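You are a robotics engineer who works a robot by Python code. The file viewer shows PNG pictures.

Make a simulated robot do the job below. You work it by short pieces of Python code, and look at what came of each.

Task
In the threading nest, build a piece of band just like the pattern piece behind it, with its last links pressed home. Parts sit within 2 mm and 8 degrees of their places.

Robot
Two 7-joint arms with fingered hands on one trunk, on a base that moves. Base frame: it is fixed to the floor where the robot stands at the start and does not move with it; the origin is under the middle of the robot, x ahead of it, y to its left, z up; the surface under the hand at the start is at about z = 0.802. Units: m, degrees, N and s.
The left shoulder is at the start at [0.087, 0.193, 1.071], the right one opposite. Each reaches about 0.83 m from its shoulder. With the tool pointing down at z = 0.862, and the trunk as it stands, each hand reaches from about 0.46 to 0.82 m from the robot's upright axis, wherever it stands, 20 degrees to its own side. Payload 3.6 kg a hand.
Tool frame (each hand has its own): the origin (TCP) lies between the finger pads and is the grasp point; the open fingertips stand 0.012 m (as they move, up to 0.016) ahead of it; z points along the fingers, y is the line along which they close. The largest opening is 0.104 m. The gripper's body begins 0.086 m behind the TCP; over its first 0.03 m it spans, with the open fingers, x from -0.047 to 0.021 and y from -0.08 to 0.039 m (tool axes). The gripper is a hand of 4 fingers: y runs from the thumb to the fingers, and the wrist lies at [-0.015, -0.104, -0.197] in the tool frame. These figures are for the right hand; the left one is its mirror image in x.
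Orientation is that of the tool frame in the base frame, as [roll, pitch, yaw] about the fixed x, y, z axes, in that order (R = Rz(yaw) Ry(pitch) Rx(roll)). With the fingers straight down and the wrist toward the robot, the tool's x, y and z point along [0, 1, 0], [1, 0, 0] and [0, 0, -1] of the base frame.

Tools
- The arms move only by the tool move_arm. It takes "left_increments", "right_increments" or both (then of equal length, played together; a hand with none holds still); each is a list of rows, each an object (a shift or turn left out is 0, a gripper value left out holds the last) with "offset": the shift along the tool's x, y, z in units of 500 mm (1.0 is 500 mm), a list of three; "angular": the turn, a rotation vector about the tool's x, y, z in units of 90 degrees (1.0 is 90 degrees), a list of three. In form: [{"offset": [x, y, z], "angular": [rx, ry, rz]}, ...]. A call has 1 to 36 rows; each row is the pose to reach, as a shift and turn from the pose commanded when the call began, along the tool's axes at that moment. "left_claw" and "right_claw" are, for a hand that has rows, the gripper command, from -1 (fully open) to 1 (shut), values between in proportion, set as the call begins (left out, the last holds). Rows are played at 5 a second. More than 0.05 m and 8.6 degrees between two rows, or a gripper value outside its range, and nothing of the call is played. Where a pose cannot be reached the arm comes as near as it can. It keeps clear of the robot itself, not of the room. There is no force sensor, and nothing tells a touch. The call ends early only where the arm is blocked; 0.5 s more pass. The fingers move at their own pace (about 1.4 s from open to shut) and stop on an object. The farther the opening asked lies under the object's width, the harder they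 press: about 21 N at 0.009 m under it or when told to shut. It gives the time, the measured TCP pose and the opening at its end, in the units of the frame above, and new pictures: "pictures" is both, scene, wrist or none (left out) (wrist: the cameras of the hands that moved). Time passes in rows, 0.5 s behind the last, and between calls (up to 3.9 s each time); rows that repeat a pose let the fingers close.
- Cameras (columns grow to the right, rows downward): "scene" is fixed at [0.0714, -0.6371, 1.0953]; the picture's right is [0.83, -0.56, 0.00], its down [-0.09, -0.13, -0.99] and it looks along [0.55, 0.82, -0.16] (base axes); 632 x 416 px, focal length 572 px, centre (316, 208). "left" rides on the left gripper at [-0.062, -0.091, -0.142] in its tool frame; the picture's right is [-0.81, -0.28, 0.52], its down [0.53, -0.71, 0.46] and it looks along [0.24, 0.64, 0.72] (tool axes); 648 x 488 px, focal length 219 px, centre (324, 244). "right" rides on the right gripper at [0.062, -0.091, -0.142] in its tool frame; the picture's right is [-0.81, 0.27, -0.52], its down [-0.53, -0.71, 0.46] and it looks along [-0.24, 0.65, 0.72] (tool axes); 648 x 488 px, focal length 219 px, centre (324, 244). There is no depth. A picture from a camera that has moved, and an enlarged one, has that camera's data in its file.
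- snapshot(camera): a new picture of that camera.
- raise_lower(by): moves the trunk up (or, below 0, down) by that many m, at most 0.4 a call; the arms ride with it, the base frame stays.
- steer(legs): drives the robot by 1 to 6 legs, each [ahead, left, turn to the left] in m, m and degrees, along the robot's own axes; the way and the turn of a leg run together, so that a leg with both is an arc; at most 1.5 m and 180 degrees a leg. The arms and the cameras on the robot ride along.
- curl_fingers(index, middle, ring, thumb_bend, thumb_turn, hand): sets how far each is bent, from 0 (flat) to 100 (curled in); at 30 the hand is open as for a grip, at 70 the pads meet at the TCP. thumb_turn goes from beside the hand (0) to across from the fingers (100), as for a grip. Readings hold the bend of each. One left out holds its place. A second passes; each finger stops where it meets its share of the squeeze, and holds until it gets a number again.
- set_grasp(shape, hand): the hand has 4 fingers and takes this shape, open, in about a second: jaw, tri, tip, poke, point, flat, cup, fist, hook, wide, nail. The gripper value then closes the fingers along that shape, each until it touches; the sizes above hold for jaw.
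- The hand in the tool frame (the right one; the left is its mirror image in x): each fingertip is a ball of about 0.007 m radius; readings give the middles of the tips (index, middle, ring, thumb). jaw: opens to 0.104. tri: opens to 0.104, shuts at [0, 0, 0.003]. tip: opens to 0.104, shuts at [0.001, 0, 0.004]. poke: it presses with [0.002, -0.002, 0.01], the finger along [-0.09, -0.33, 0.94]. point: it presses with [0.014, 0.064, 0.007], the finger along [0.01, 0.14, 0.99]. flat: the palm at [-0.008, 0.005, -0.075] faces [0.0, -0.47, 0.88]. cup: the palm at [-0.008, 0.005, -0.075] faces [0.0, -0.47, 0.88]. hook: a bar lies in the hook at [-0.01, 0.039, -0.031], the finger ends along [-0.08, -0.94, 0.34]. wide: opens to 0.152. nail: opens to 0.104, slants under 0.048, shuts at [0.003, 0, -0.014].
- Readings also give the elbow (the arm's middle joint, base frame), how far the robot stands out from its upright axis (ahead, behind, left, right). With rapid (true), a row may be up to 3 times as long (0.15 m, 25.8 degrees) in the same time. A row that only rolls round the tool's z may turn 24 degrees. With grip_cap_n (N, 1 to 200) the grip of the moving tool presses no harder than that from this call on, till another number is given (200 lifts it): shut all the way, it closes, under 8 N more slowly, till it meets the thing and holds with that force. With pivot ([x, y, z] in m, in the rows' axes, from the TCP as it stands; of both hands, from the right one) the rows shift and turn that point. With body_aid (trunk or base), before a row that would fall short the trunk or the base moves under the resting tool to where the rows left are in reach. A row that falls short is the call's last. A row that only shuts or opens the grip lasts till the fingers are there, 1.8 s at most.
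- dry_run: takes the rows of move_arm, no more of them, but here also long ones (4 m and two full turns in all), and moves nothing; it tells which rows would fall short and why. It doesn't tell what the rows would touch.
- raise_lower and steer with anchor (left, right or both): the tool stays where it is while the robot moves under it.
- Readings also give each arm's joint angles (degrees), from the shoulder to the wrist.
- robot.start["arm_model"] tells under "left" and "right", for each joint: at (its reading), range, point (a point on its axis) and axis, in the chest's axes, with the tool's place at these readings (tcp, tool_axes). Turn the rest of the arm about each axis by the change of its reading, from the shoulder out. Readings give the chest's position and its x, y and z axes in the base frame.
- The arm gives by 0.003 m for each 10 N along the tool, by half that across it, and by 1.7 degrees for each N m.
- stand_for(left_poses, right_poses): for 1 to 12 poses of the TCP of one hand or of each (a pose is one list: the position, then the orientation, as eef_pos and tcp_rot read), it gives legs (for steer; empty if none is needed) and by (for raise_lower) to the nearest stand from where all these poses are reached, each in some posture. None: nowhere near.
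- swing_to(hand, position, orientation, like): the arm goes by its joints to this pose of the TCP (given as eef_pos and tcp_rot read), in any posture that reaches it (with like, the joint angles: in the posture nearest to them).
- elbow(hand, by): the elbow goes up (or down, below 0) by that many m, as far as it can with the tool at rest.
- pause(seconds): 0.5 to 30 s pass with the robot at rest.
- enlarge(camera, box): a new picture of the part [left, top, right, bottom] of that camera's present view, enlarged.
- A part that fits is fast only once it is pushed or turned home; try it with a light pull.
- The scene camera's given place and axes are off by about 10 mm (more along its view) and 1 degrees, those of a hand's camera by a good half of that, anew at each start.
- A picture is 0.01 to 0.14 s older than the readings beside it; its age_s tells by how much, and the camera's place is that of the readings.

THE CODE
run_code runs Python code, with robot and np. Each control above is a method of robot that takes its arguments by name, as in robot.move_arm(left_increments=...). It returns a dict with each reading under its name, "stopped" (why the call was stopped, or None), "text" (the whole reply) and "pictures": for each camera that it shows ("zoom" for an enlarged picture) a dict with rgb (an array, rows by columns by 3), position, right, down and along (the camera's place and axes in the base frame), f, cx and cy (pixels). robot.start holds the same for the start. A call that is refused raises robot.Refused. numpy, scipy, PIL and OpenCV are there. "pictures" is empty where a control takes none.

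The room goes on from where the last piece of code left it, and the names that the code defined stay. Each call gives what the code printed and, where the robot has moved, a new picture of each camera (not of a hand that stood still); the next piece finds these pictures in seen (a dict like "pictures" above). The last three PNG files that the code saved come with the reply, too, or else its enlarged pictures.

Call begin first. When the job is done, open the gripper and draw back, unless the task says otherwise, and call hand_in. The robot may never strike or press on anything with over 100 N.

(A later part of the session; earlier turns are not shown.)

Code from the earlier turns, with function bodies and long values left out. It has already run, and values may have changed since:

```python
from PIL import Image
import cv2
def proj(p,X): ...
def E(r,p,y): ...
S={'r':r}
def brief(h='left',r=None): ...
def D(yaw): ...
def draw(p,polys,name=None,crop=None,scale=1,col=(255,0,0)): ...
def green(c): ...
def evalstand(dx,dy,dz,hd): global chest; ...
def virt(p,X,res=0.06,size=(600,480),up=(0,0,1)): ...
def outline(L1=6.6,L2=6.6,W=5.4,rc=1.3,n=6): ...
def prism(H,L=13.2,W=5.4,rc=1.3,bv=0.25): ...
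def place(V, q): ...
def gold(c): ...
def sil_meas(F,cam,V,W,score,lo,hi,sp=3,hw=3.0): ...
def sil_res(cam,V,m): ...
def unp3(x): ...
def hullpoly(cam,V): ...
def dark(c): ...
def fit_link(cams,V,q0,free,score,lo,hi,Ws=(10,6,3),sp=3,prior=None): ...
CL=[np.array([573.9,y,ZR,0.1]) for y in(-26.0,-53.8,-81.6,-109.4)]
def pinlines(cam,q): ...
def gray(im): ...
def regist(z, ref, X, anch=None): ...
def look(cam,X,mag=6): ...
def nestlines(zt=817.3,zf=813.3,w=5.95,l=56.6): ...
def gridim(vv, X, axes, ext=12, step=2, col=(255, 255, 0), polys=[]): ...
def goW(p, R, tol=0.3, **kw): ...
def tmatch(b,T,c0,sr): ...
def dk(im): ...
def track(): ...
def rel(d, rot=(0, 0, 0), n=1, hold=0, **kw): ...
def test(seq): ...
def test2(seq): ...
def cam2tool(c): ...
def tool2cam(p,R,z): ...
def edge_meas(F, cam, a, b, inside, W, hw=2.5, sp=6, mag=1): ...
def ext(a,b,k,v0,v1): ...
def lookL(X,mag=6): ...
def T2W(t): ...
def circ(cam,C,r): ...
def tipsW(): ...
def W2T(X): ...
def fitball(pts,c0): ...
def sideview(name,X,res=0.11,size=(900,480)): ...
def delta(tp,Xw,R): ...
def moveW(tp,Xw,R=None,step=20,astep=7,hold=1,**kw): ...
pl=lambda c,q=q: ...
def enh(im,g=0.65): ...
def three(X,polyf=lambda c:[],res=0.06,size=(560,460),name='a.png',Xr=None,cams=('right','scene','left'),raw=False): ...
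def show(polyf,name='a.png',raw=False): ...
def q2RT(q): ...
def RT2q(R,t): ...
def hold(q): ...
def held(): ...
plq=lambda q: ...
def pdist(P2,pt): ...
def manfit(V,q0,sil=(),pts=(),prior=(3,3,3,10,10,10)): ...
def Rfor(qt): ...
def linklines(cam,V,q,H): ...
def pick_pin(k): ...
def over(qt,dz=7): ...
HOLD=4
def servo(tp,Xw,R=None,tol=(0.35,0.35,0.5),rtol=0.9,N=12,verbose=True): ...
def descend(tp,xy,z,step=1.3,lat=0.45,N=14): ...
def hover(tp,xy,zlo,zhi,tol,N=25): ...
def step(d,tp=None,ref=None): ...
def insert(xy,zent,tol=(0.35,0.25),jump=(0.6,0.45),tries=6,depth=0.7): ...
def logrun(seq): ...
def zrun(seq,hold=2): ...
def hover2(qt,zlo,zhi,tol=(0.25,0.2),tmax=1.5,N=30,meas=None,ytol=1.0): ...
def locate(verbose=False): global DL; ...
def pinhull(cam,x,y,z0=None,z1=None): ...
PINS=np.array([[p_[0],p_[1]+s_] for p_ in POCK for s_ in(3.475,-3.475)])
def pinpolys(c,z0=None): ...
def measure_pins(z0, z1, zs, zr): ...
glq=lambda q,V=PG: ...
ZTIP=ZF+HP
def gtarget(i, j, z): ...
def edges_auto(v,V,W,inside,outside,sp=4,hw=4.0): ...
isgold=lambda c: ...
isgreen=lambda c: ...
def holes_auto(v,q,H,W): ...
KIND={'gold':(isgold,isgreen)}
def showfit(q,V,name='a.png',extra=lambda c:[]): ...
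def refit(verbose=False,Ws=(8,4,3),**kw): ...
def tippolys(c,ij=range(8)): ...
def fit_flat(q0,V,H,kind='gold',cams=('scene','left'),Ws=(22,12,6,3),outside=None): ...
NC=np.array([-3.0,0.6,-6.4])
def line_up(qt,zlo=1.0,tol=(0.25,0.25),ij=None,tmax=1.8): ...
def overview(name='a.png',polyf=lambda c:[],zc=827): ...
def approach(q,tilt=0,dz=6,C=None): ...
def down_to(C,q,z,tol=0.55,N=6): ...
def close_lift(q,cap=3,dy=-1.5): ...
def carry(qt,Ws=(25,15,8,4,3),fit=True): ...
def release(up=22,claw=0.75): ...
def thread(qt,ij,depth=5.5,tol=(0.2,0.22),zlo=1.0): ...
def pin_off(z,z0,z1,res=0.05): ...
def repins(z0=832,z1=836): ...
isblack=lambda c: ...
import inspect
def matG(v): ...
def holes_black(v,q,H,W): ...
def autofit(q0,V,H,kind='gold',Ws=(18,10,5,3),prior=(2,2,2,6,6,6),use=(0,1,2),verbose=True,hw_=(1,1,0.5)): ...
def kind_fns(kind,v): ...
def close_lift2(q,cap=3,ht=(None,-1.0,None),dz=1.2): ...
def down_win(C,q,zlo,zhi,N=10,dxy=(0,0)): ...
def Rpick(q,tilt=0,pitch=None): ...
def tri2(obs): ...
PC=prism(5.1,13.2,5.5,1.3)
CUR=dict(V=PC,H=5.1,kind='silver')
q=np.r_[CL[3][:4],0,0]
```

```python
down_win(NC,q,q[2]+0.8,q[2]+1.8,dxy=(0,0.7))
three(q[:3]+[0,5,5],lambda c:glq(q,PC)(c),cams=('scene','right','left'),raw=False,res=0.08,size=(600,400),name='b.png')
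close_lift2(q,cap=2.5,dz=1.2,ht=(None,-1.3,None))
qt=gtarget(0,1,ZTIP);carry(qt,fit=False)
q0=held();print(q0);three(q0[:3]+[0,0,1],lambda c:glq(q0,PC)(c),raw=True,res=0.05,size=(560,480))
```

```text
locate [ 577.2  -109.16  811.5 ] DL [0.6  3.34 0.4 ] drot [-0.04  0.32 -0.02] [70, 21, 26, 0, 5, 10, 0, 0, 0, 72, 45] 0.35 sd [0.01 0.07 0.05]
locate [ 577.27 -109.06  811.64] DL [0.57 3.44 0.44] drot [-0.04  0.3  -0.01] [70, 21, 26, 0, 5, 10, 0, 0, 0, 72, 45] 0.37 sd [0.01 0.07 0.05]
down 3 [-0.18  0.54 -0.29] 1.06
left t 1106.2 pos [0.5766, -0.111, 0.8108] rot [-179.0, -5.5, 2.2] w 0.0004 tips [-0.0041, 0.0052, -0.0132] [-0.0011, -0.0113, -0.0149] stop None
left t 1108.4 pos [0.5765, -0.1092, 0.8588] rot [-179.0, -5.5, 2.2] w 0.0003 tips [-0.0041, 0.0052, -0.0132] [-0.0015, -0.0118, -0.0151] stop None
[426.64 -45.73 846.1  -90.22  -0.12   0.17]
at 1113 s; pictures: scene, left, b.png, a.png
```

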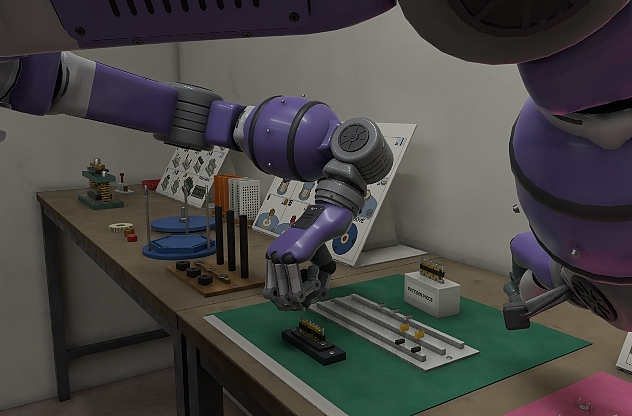

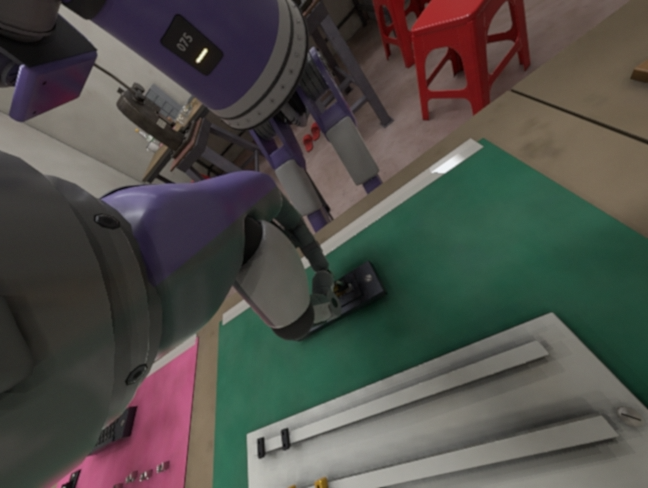

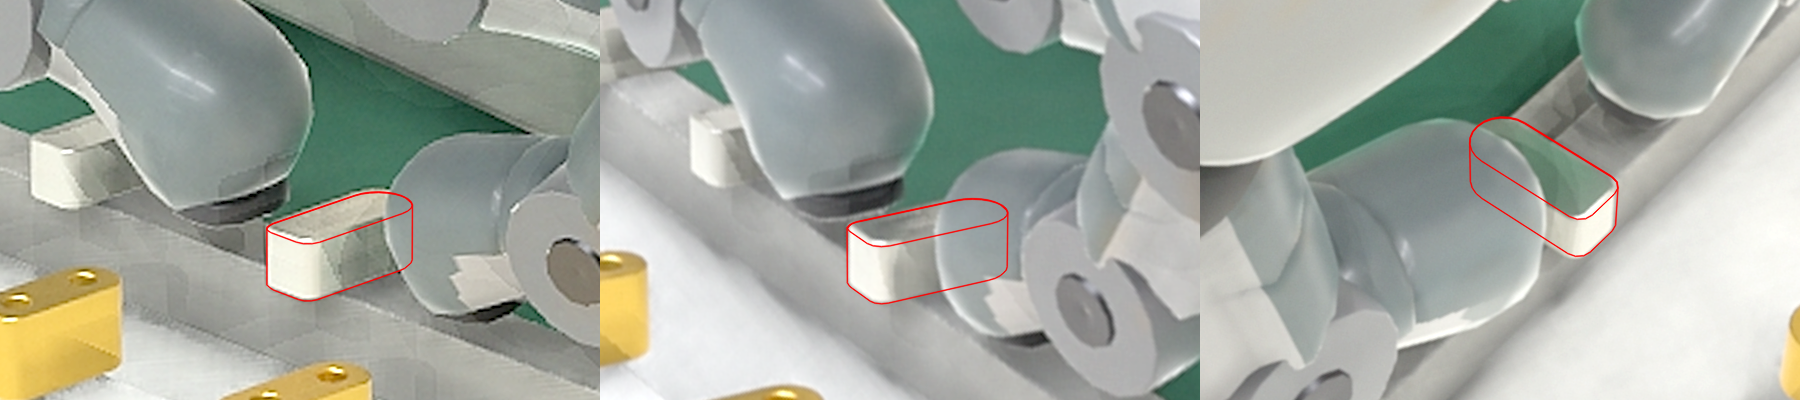

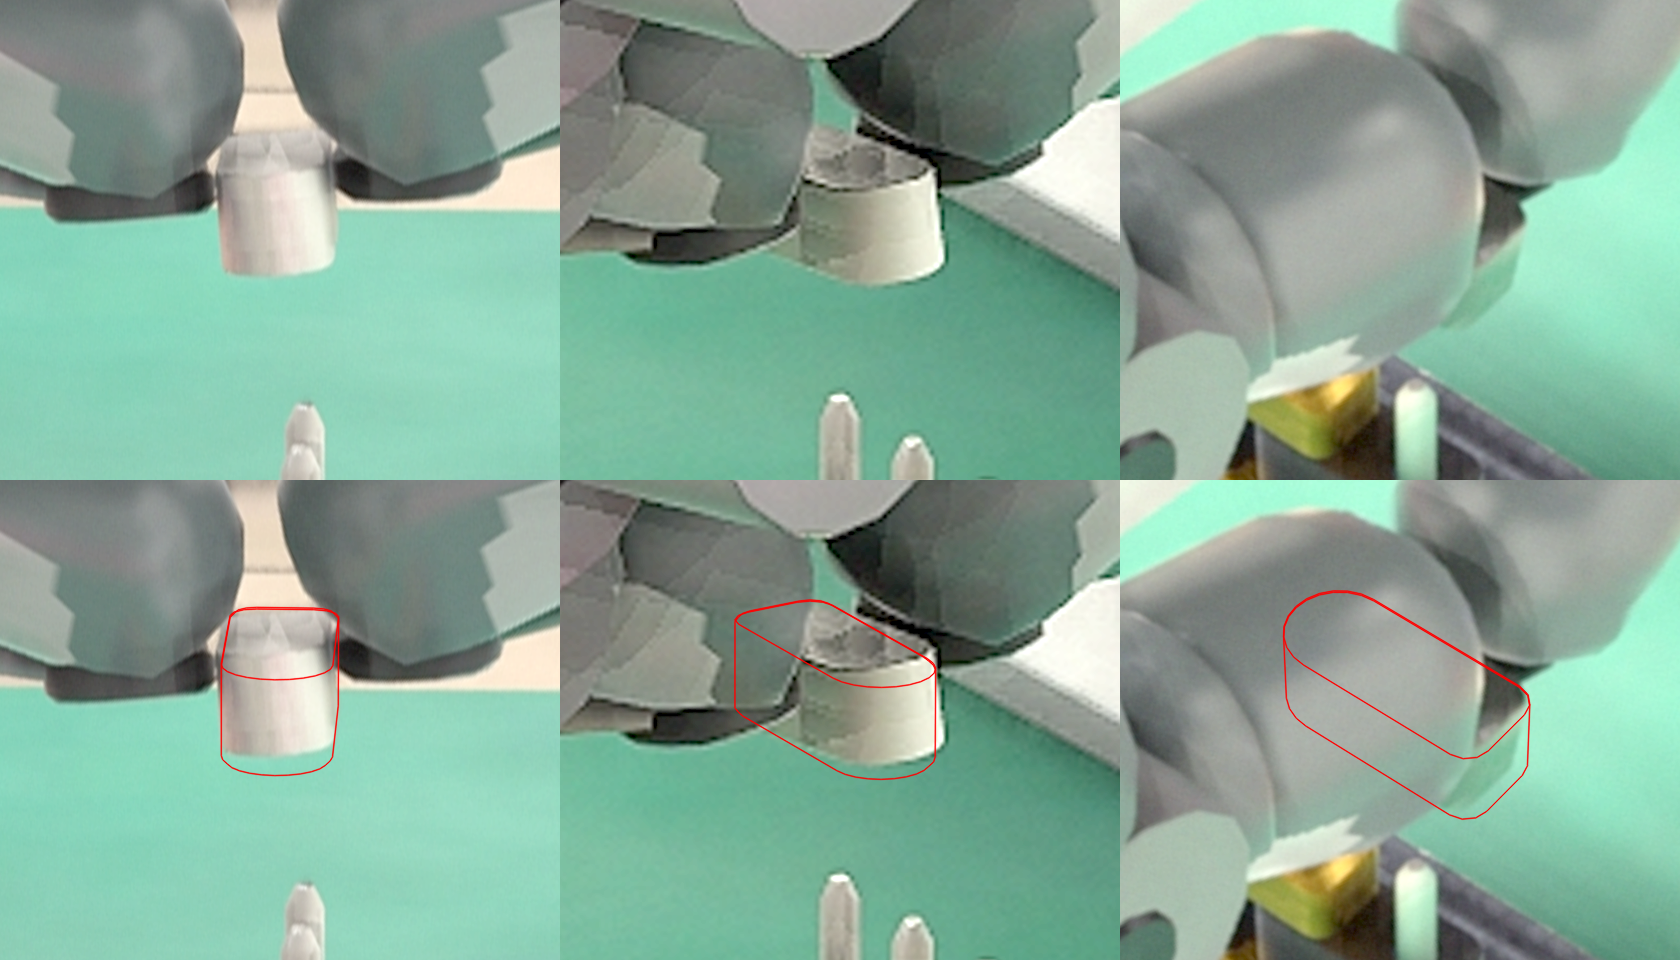

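```python
vs=S['vs']
for k,(u,v) in [(0,(280,240)),(0,(228,250)),(0,(330,240)),(0,(150,300)),(0,(120,205)),(0,(120,120)),(1,(310,240)),(1,(250,250)),(1,(225,240)),(1,(375,240)),(1,(420,300)),(1,(140,250)),(1,(200,190)),(2,(385,220)),(2,(375,275)),(2,(345,310)),(2,(430,290)),(2,(320,270))]:
    c=vs[k]['rgb'][v-2:v+3,u-2:u+3].reshape(-1,3).mean(0);print(k,u,v,c.round(0),round(float(green(c)),3),round(float(gold(c)),3))
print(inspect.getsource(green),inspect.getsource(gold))
def kind_fns(kind,v):
    g=matG(v)
    if kind=='black':
        return (lambda c:c[...,1]<0.72*g),(lambda c:(green(c)>0.11)&(gold(c)<0.03)&(c[...,1]>0.62*g))
    if kind=='silver':
        return (lambda c:(green(c)<0.085)&(gold(c)<0.2)&(c.mean(-1)>0.4*g)),(lambda c:(green(c)>0.125)&(gold(c)<0.03))
    return KIND[kind]
qa=autofit(q0,PC,5.1,'silver',Ws=(25,15,8,4,3),prior=(3,3,3,10,10,12),hw_=(1,1,0.35));showfit(qa,PC)
```

```text
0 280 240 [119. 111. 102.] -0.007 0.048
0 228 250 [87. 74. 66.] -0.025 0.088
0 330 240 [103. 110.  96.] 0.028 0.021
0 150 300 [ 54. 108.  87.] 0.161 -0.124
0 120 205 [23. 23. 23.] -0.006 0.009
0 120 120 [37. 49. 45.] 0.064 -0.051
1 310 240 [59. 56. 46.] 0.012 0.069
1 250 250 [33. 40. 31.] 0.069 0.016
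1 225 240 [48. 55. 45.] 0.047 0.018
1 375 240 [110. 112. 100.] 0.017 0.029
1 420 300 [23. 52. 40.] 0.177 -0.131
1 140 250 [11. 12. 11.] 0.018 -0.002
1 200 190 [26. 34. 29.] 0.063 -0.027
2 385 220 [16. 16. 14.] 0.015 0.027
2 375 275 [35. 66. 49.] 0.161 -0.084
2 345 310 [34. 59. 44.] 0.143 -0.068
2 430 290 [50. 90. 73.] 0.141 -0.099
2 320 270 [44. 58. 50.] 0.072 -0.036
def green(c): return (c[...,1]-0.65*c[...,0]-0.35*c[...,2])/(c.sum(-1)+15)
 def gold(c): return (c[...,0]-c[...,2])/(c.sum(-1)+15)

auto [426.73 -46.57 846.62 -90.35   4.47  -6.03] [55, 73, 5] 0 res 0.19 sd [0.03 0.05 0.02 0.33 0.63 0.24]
at 1113 s; pictures: a.png
```

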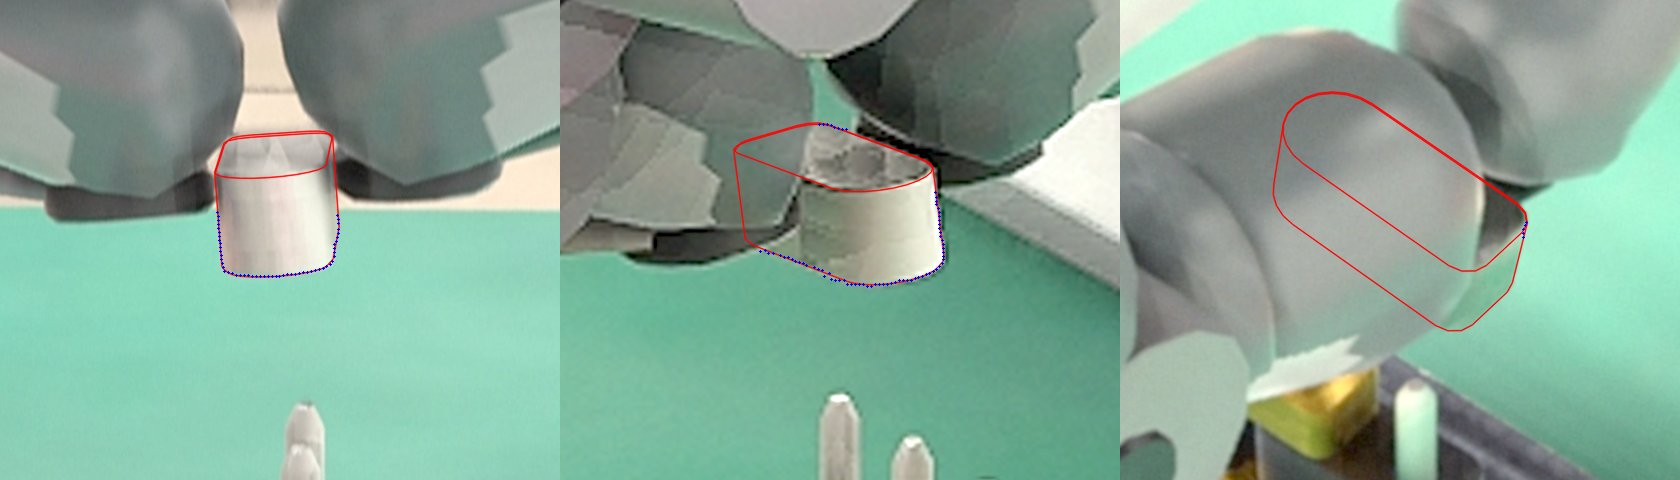

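```python
def kind_fns(kind,v):
    g=matG(v)
    if kind=='black' or (kind=='silver' and len(S['vs'])>2 and v is S['vs'][2]):
        return (lambda c:c[...,1]<(0.72 if kind=='black' else 0.8)*g),(lambda c:(green(c)>0.11)&(gold(c)<0.03)&(c[...,1]>(0.62 if kind=='black' else 0.8)*g))
    if kind=='silver':
        return (lambda c:(green(c)<0.085)&(gold(c)<0.2)&(c.mean(-1)>0.4*g)),(lambda c:(green(c)>0.125)&(gold(c)<0.03))
    return KIND[kind]
qa=autofit(qa,PC,5.1,'silver',Ws=(8,4,3),prior=(3,3,3,10,10,12),hw_=(1,1,0.35));hold(qa);print(S['ht'])
def tips_view(name='a.png'):
    zr,zs,zl=S['ov'];X=np.array([428,-68.3,836])*1e-3
    v1=virt(zs,X,0.03,(1300,900));v2=virt(zl,X,0.045,(1300,400));S['tv']=(v1,v2)
    Image.fromarray(np.vstack([draw(dict(v,rgb=enh(v['rgb'],0.8)),tippolys(v)) for v in(v1,v2)])).save(name)
tips_view();print(PINS)
```

```text
auto [426.73 -46.57 846.62 -90.35   4.47  -6.03] [55, 73, 31] 0 res 0.14 sd [0.03 0.04 0.02 0.31 0.62 0.24]
[-2.03 -1.36 -4.38]
[[427.93 -43.63]
 [427.92 -50.47]
 [427.98 -57.38]
 [428.09 -64.35]
 [427.93 -71.64]
 [428.04 -78.85]
 [427.74 -85.72]
 [427.89 -92.74]]
at 1113 s; pictures: a.png
```

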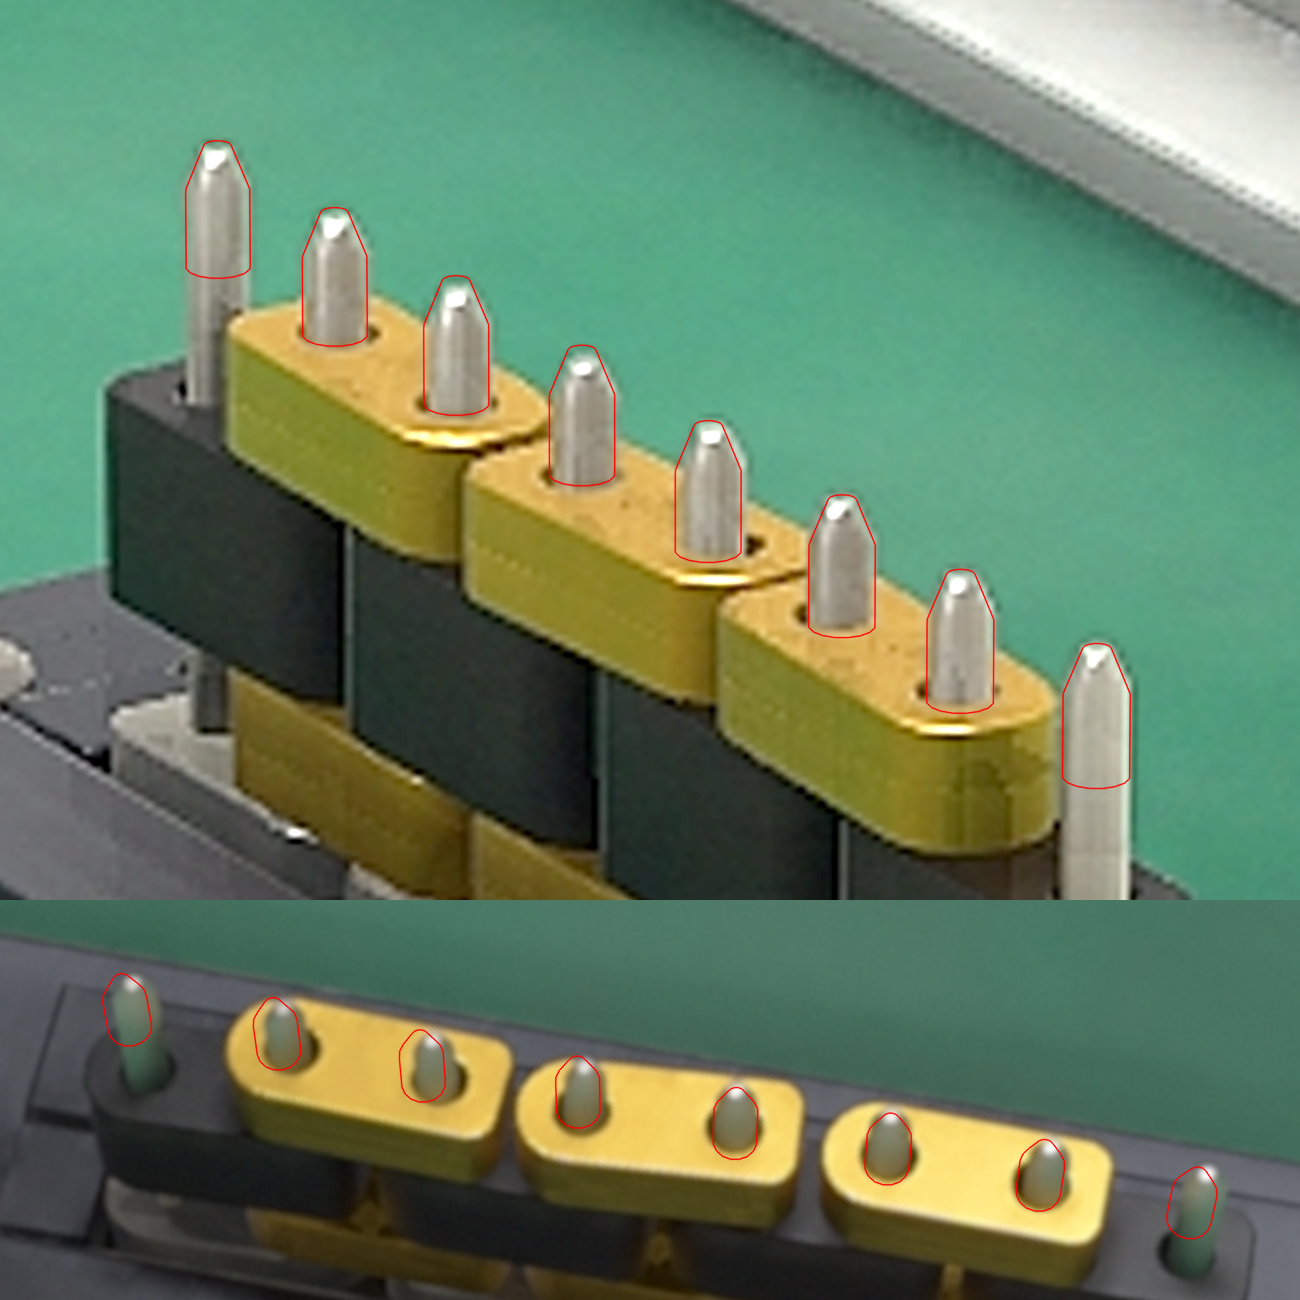

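```python
PINS[:]=[[427.88,-43.7],[427.76,-50.72],[427.77,-57.76],[427.91,-64.73],[427.98,-71.78],[428.04,-78.76],[427.72,-85.73],[427.89,-92.73]]
qt=gtarget(0,1,ZTIP);print(qt);line_up(qt,zlo=1.0,tol=(0.18,0.2),ij=(0,1));print(S['fitsd'],held()-qt)
```

```text
[427.82 -47.21 837.9  -90.98   0.     0.  ]
auto [427.19 -47.02 843.38 -92.62  -8.    -1.04] [69, 70, 27] 0 res 0.27 sd [0.02 0.05 0.02 0.27 0.53 0.3 ]
servo 1 err [0.09 0.03 0.07] rot [-0.08  0.28 -0.23]
auto [427.76 -47.07 841.3  -91.66  -1.29   0.62] [81, 65, 1] 0 res 0.2 sd [0.02 0.05 0.02 0.29 0.52 0.2 ]
hover 1 err [-0.11  0.16  0.36] tilt [ 0.65  1.32 -0.68]
auto [427.73 -47.12 839.3  -91.66  -0.97   0.8 ] [75, 46, 0] 0 res 0.17 sd [0.02 0.05 0.02 0.29 0.52 0.21]
  off [-0.09  0.09  1.4  -0.68 -0.97  0.8 ]
[0.02 0.05 0.02 0.29 0.52 0.21] [-0.09  0.09  1.4  -0.68 -0.97  0.8 ]
at 1117 s; pictures: scene, left, a.png
```

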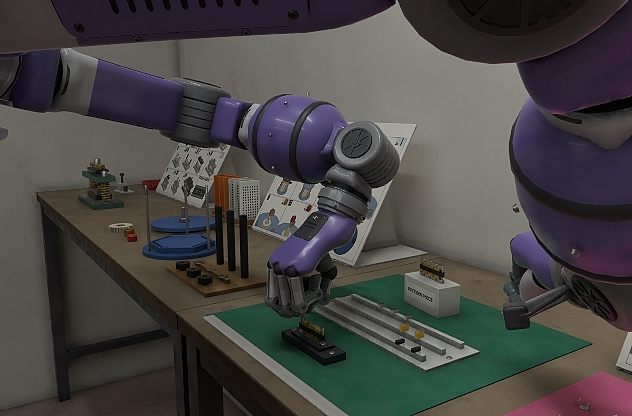

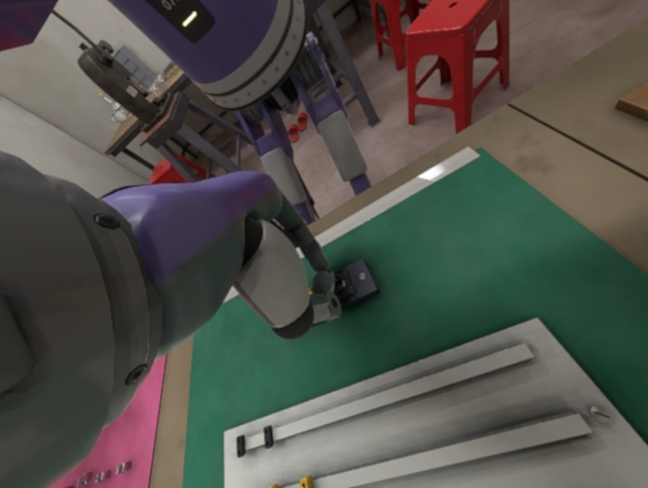

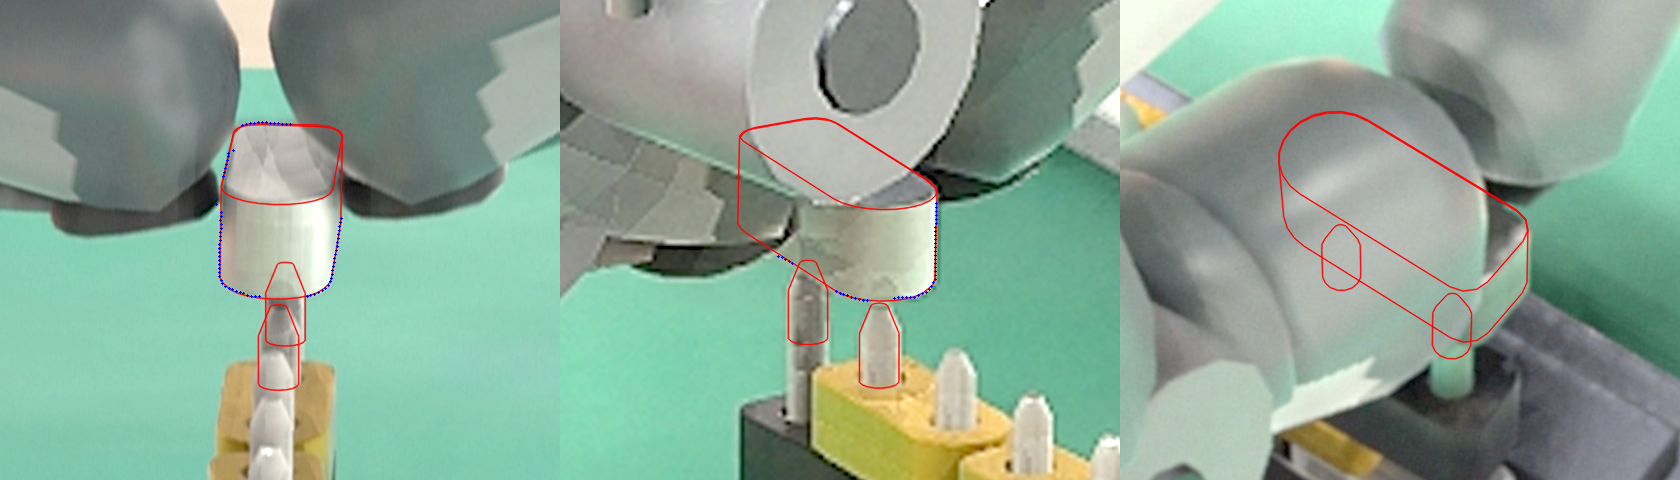

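```python
step((0,0,-3.6));brief()
q0=held();three(q0[:3]+[0,0,2],lambda c:glq(q0,CUR['V'])(c),res=0.05,size=(560,420),raw=True)
```

```text
[ 0.   0.  -3.6] -> [ 0.48  0.07 -2.12]
left t 1117.7 pos [0.4248, -0.0485, 0.8311] rot [-175.0, 2.0, -86.9] w 0.0001 tips [-0.0038, 0.0058, -0.0134] [-0.0015, -0.0112, -0.0152] stop None
at 1118 s; pictures: scene, left, a.png
```

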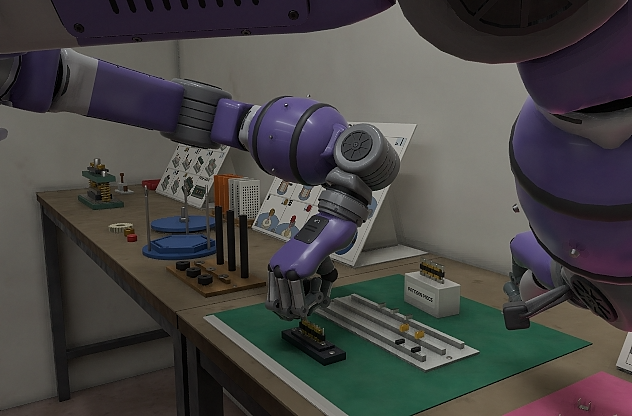

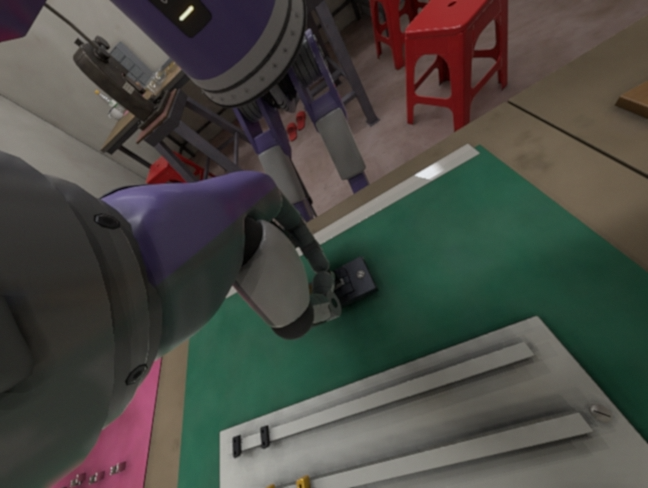

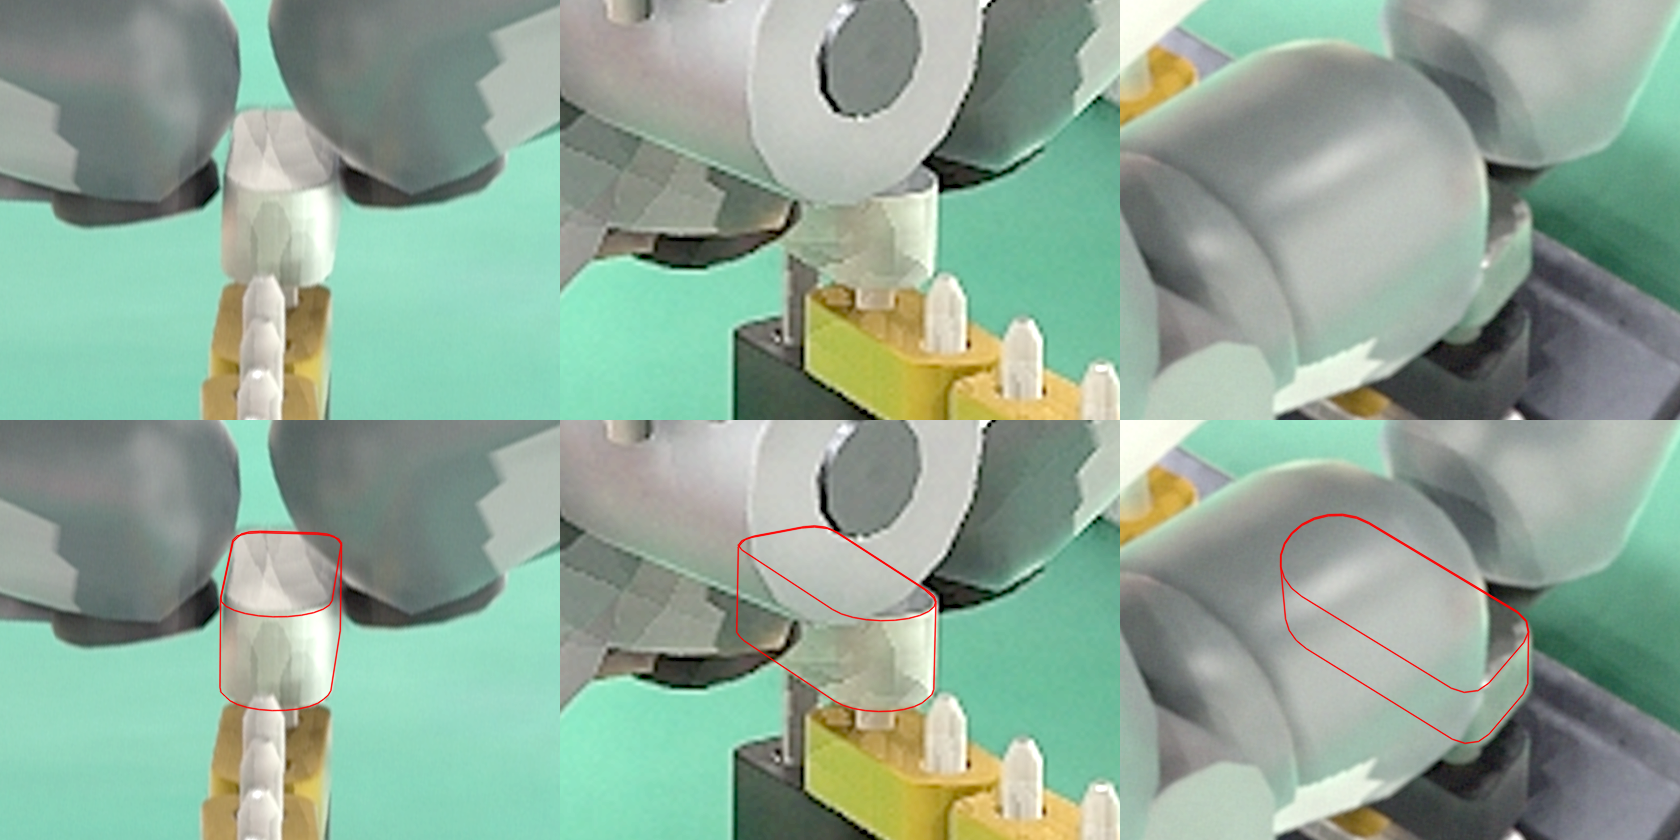

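```python
step((0,0,-1.2));brief()
q0=held();three(q0[:3]+[0,0,2],lambda c:glq(q0,CUR['V'])(c),res=0.05,size=(560,420),raw=True)
```

```text
[ 0.   0.  -1.2] -> [ 0.44  0.06 -3.11]
left t 1118.8 pos [0.4241, -0.0486, 0.8303] rot [-175.0, 2.0, -86.9] w 0.0001 tips [-0.0038, 0.0058, -0.0134] [-0.0015, -0.0112, -0.0152] stop None
at 1119 s; pictures: scene, a.png
```

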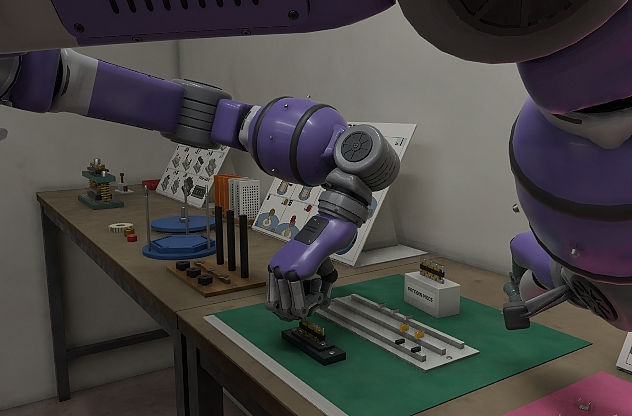

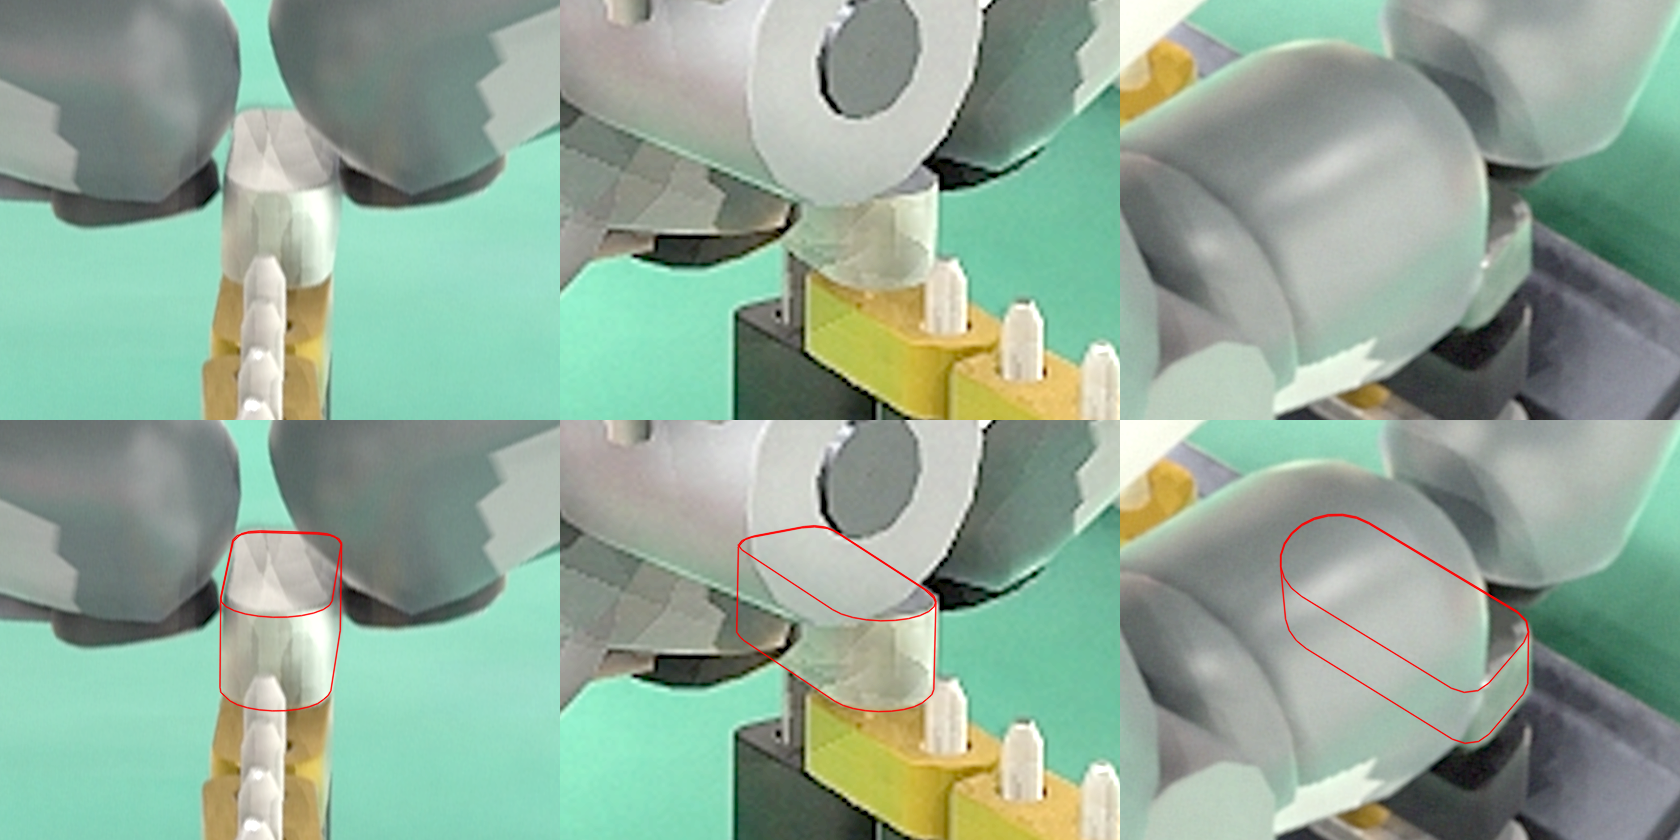

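```python
release()
qc=np.r_[qt[:2],834.4,qt[3],0,0]
three(qc[:3]+[0,0,1],res=0.04,size=(560,480),name=None)
qf=autofit(qc,PC,5.1,'silver',Ws=(20,10,5,3),prior=(1,1,2,3,3,3),hw_=(1,1,0.35));showfit(qf,PC)
```

```text
auto [428.08 -47.07 834.06 -89.92   0.77  -0.48] [118, 125, 0] 0 res 0.32 sd [0.02 0.03 0.02 0.11 0.28 0.22]
at 1124 s; pictures: scene, left, c.png, a.png
```

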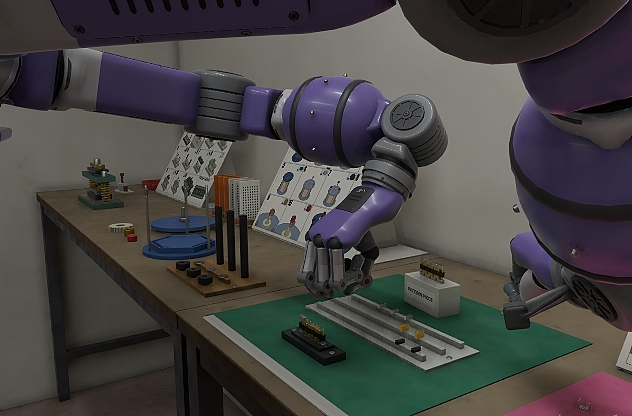

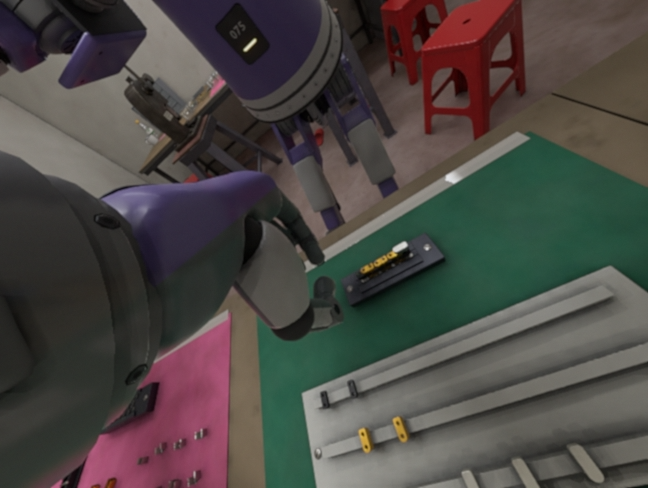

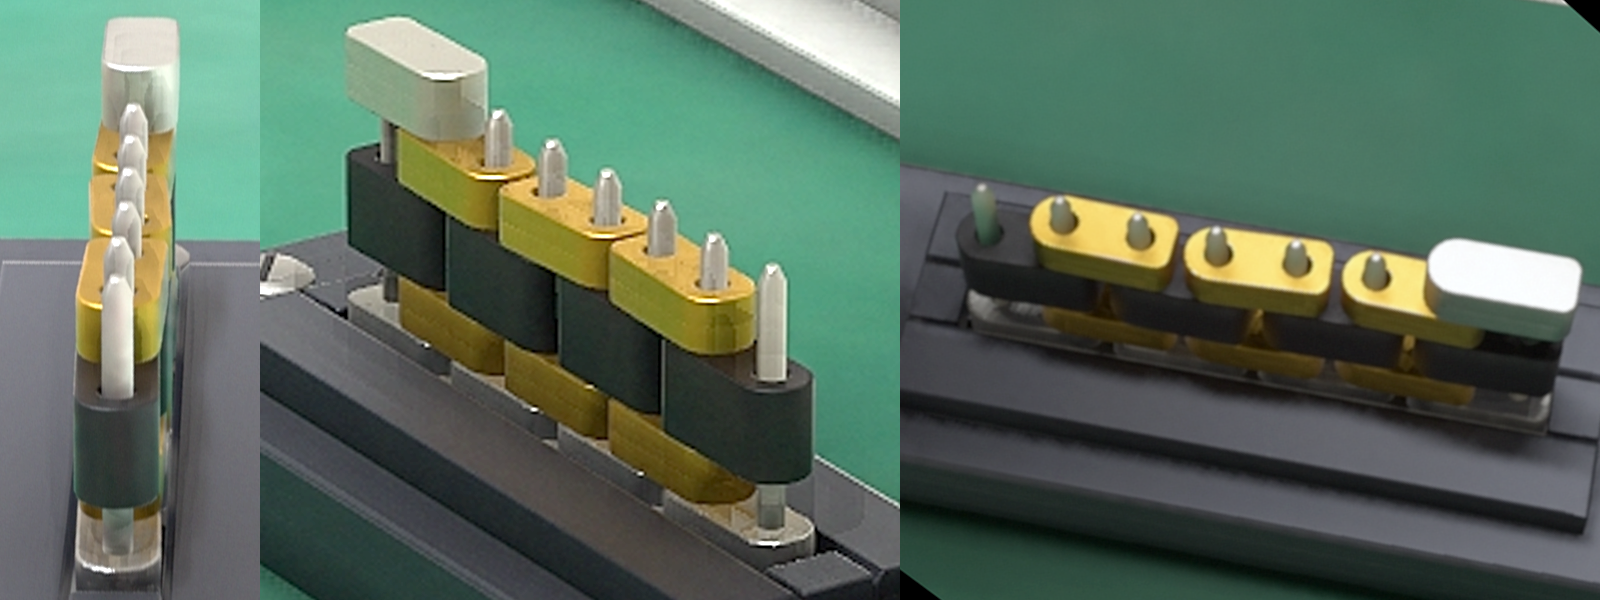

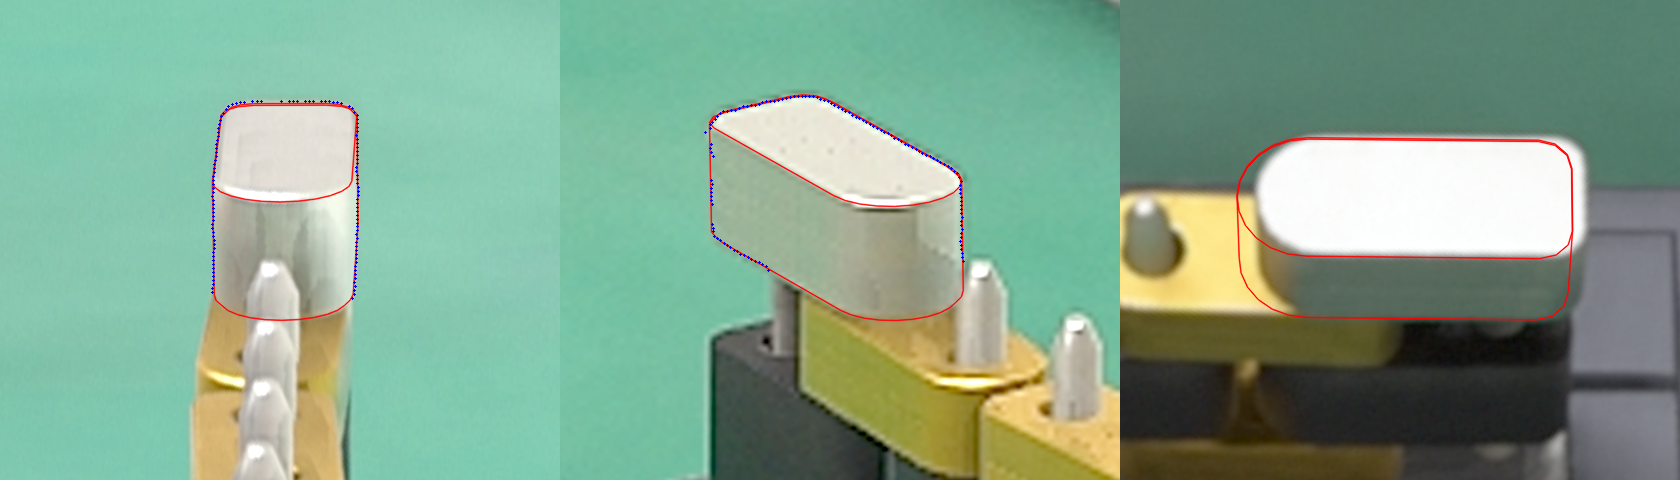

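```python
def tip_meas(ks,bias=0.42):
    zr,zs,zl=S['ov'];X=np.array([428,-68.3,836])*1e-3
    v1=virt(zs,X,0.03,(1300,900));v2=virt(zl,X,0.045,(1300,400));out={}
    for k in ks:
        o=[]
        for v,bi in((v1,-0.06),(v2,bias+0.05)):
            P_=np.r_[PINS[k],ZTIP-0.25];c=proj(v,P_*1e-3);L=cv2.GaussianBlur(v['rgb'].astype(np.float32)[...,[0,2]].min(-1),(0,0),2)
            u0,v0=np.round(c+[bi/(0.03 if v is v1 else 0.045),5]).astype(int);W=L[v0-16:v0+17,u0-18:u0+19];w=np.clip(W-(W.max()*0.75+np.median(W)*0.25),0,None)
            u=(w.sum(0)*np.arange(u0-18,u0+19)).sum()/w.sum();jx=proj(v,(P_+[1,0,0])*1e-3)[0]-c[0];jy=proj(v,(P_+[0,1,0])*1e-3)[0]-c[0]
            o.append((u-c[0]-bi*np.hypot(jx,jy),jx,jy))
        o=np.array(o);out[k]=PINS[k]+np.linalg.solve(o[:,1:],o[:,0])
    print({k:np.round(p,2).tolist() for k,p in out.items()});return out
tm=tip_meas(range(2,8))
q=np.r_[CL[2][:4],0,0]
moveW(NC,[560,-85,880],Rpick(q,-1),hold=1)
Rg=approach(q,tilt=-1,dz=8)
down_win(NC,q,q[2]+0.8,q[2]+1.8,dxy=(0,0.7))
three(q[:3]+[5,5,8],lambda c:glq(q,PC)(c),cams=('scene','right','left'),raw=False,res=0.1,size=(600,400),name='b.png')
```

```text
{2: [427.79, -57.8], 3: [427.79, -64.8], 4: [428.02, -71.77], 5: [427.89, -78.8], 6: [427.59, -85.8], 7: [427.82, -92.74]}
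servo 1 err [-0.15 -0.05 -0.68] rot [-0.01 -0.11 -0.35]
down 3 [ 0.29  0.29 -0.16] 0.98
at 1134 s; pictures: scene, left, b.png
```

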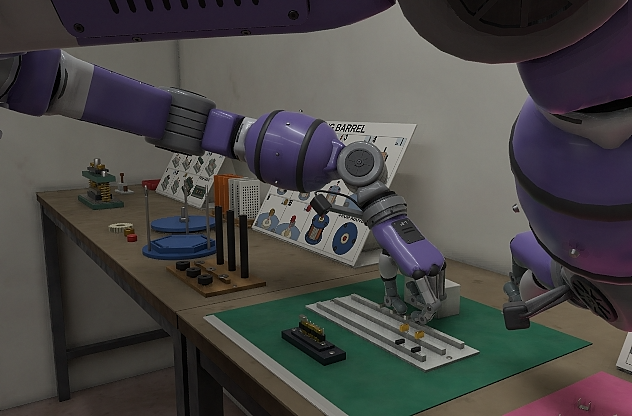

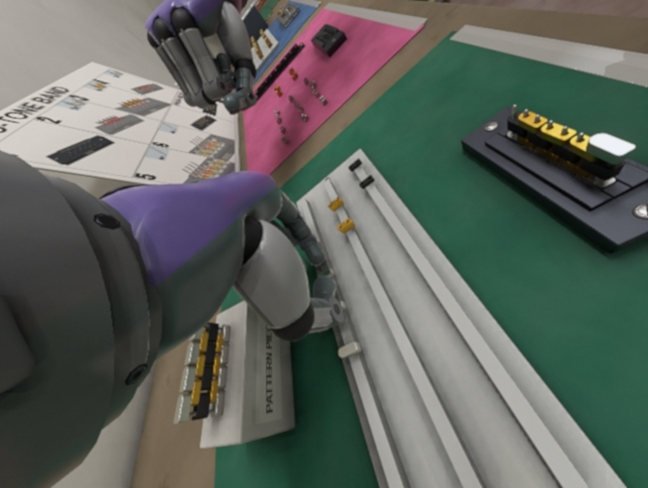

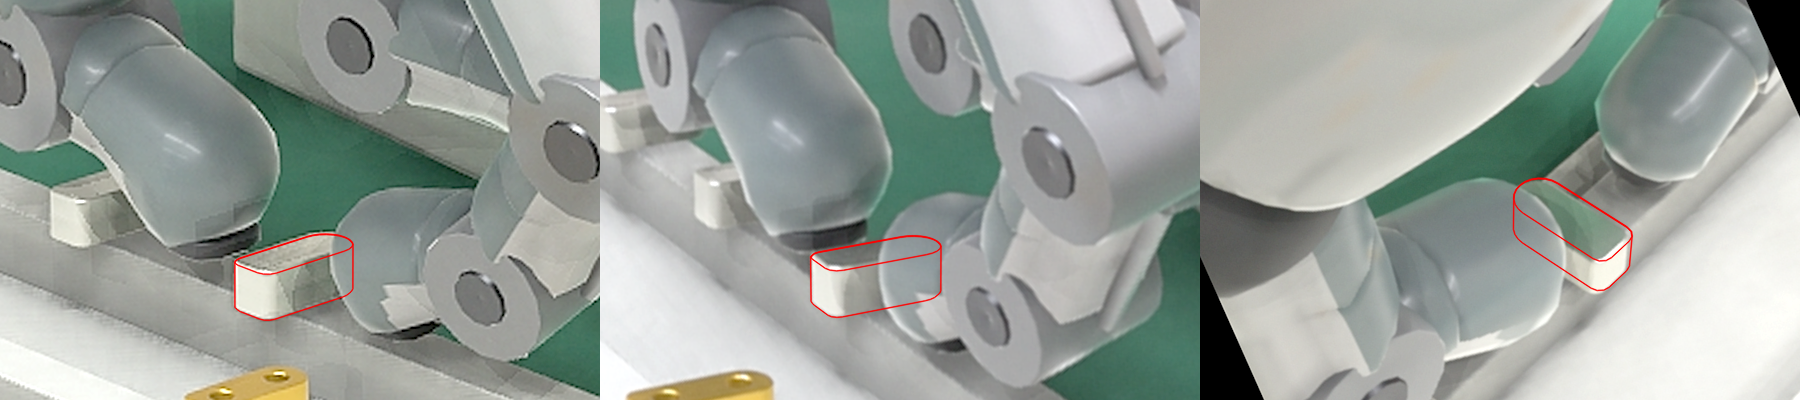

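```python
for k,p in tm.items():PINS[k]=(PINS[k]+p)/2
close_lift2(q,cap=2.5,dz=1.0,ht=(None,-1.3,None))
S['hR']=S['hR']@E(0,-5,0)
qt=gtarget(2,3,ZTIP);carry(qt,Ws=(30,20,10,6,4,3))
```

```text
left t 1136.7 pos [0.578, -0.0838, 0.8106] rot [-179.0, -5.3, 1.8] w 0.0001 tips [-0.0035, 0.0049, -0.0128] [-0.0014, -0.0111, -0.0154] stop None
locate [577.97 -82.39 858.04] DL [0.47 3.31 0.74] drot [ 0.04  0.39 -0.02] [83, 27, 46, 0, 28, 10, 16, 7, 0, 75, 60] 0.41 sd [0.03 0.1  0.06]
left t 1138.9 pos [0.5775, -0.0857, 0.8573] rot [-179.0, -5.4, 1.7] w 0.0001 tips [-0.0035, 0.0049, -0.0128] [-0.0014, -0.0111, -0.0154] stop None
auto [427.2  -62.53 845.76 -89.22  -1.     0.7 ] [44, 63, 7] 0 res 0.19 sd [0.03 0.06 0.04 0.28 0.58 0.53]
[-2.61 -1.52 -3.95]
at 1144 s; pictures: scene, left, b.png
```

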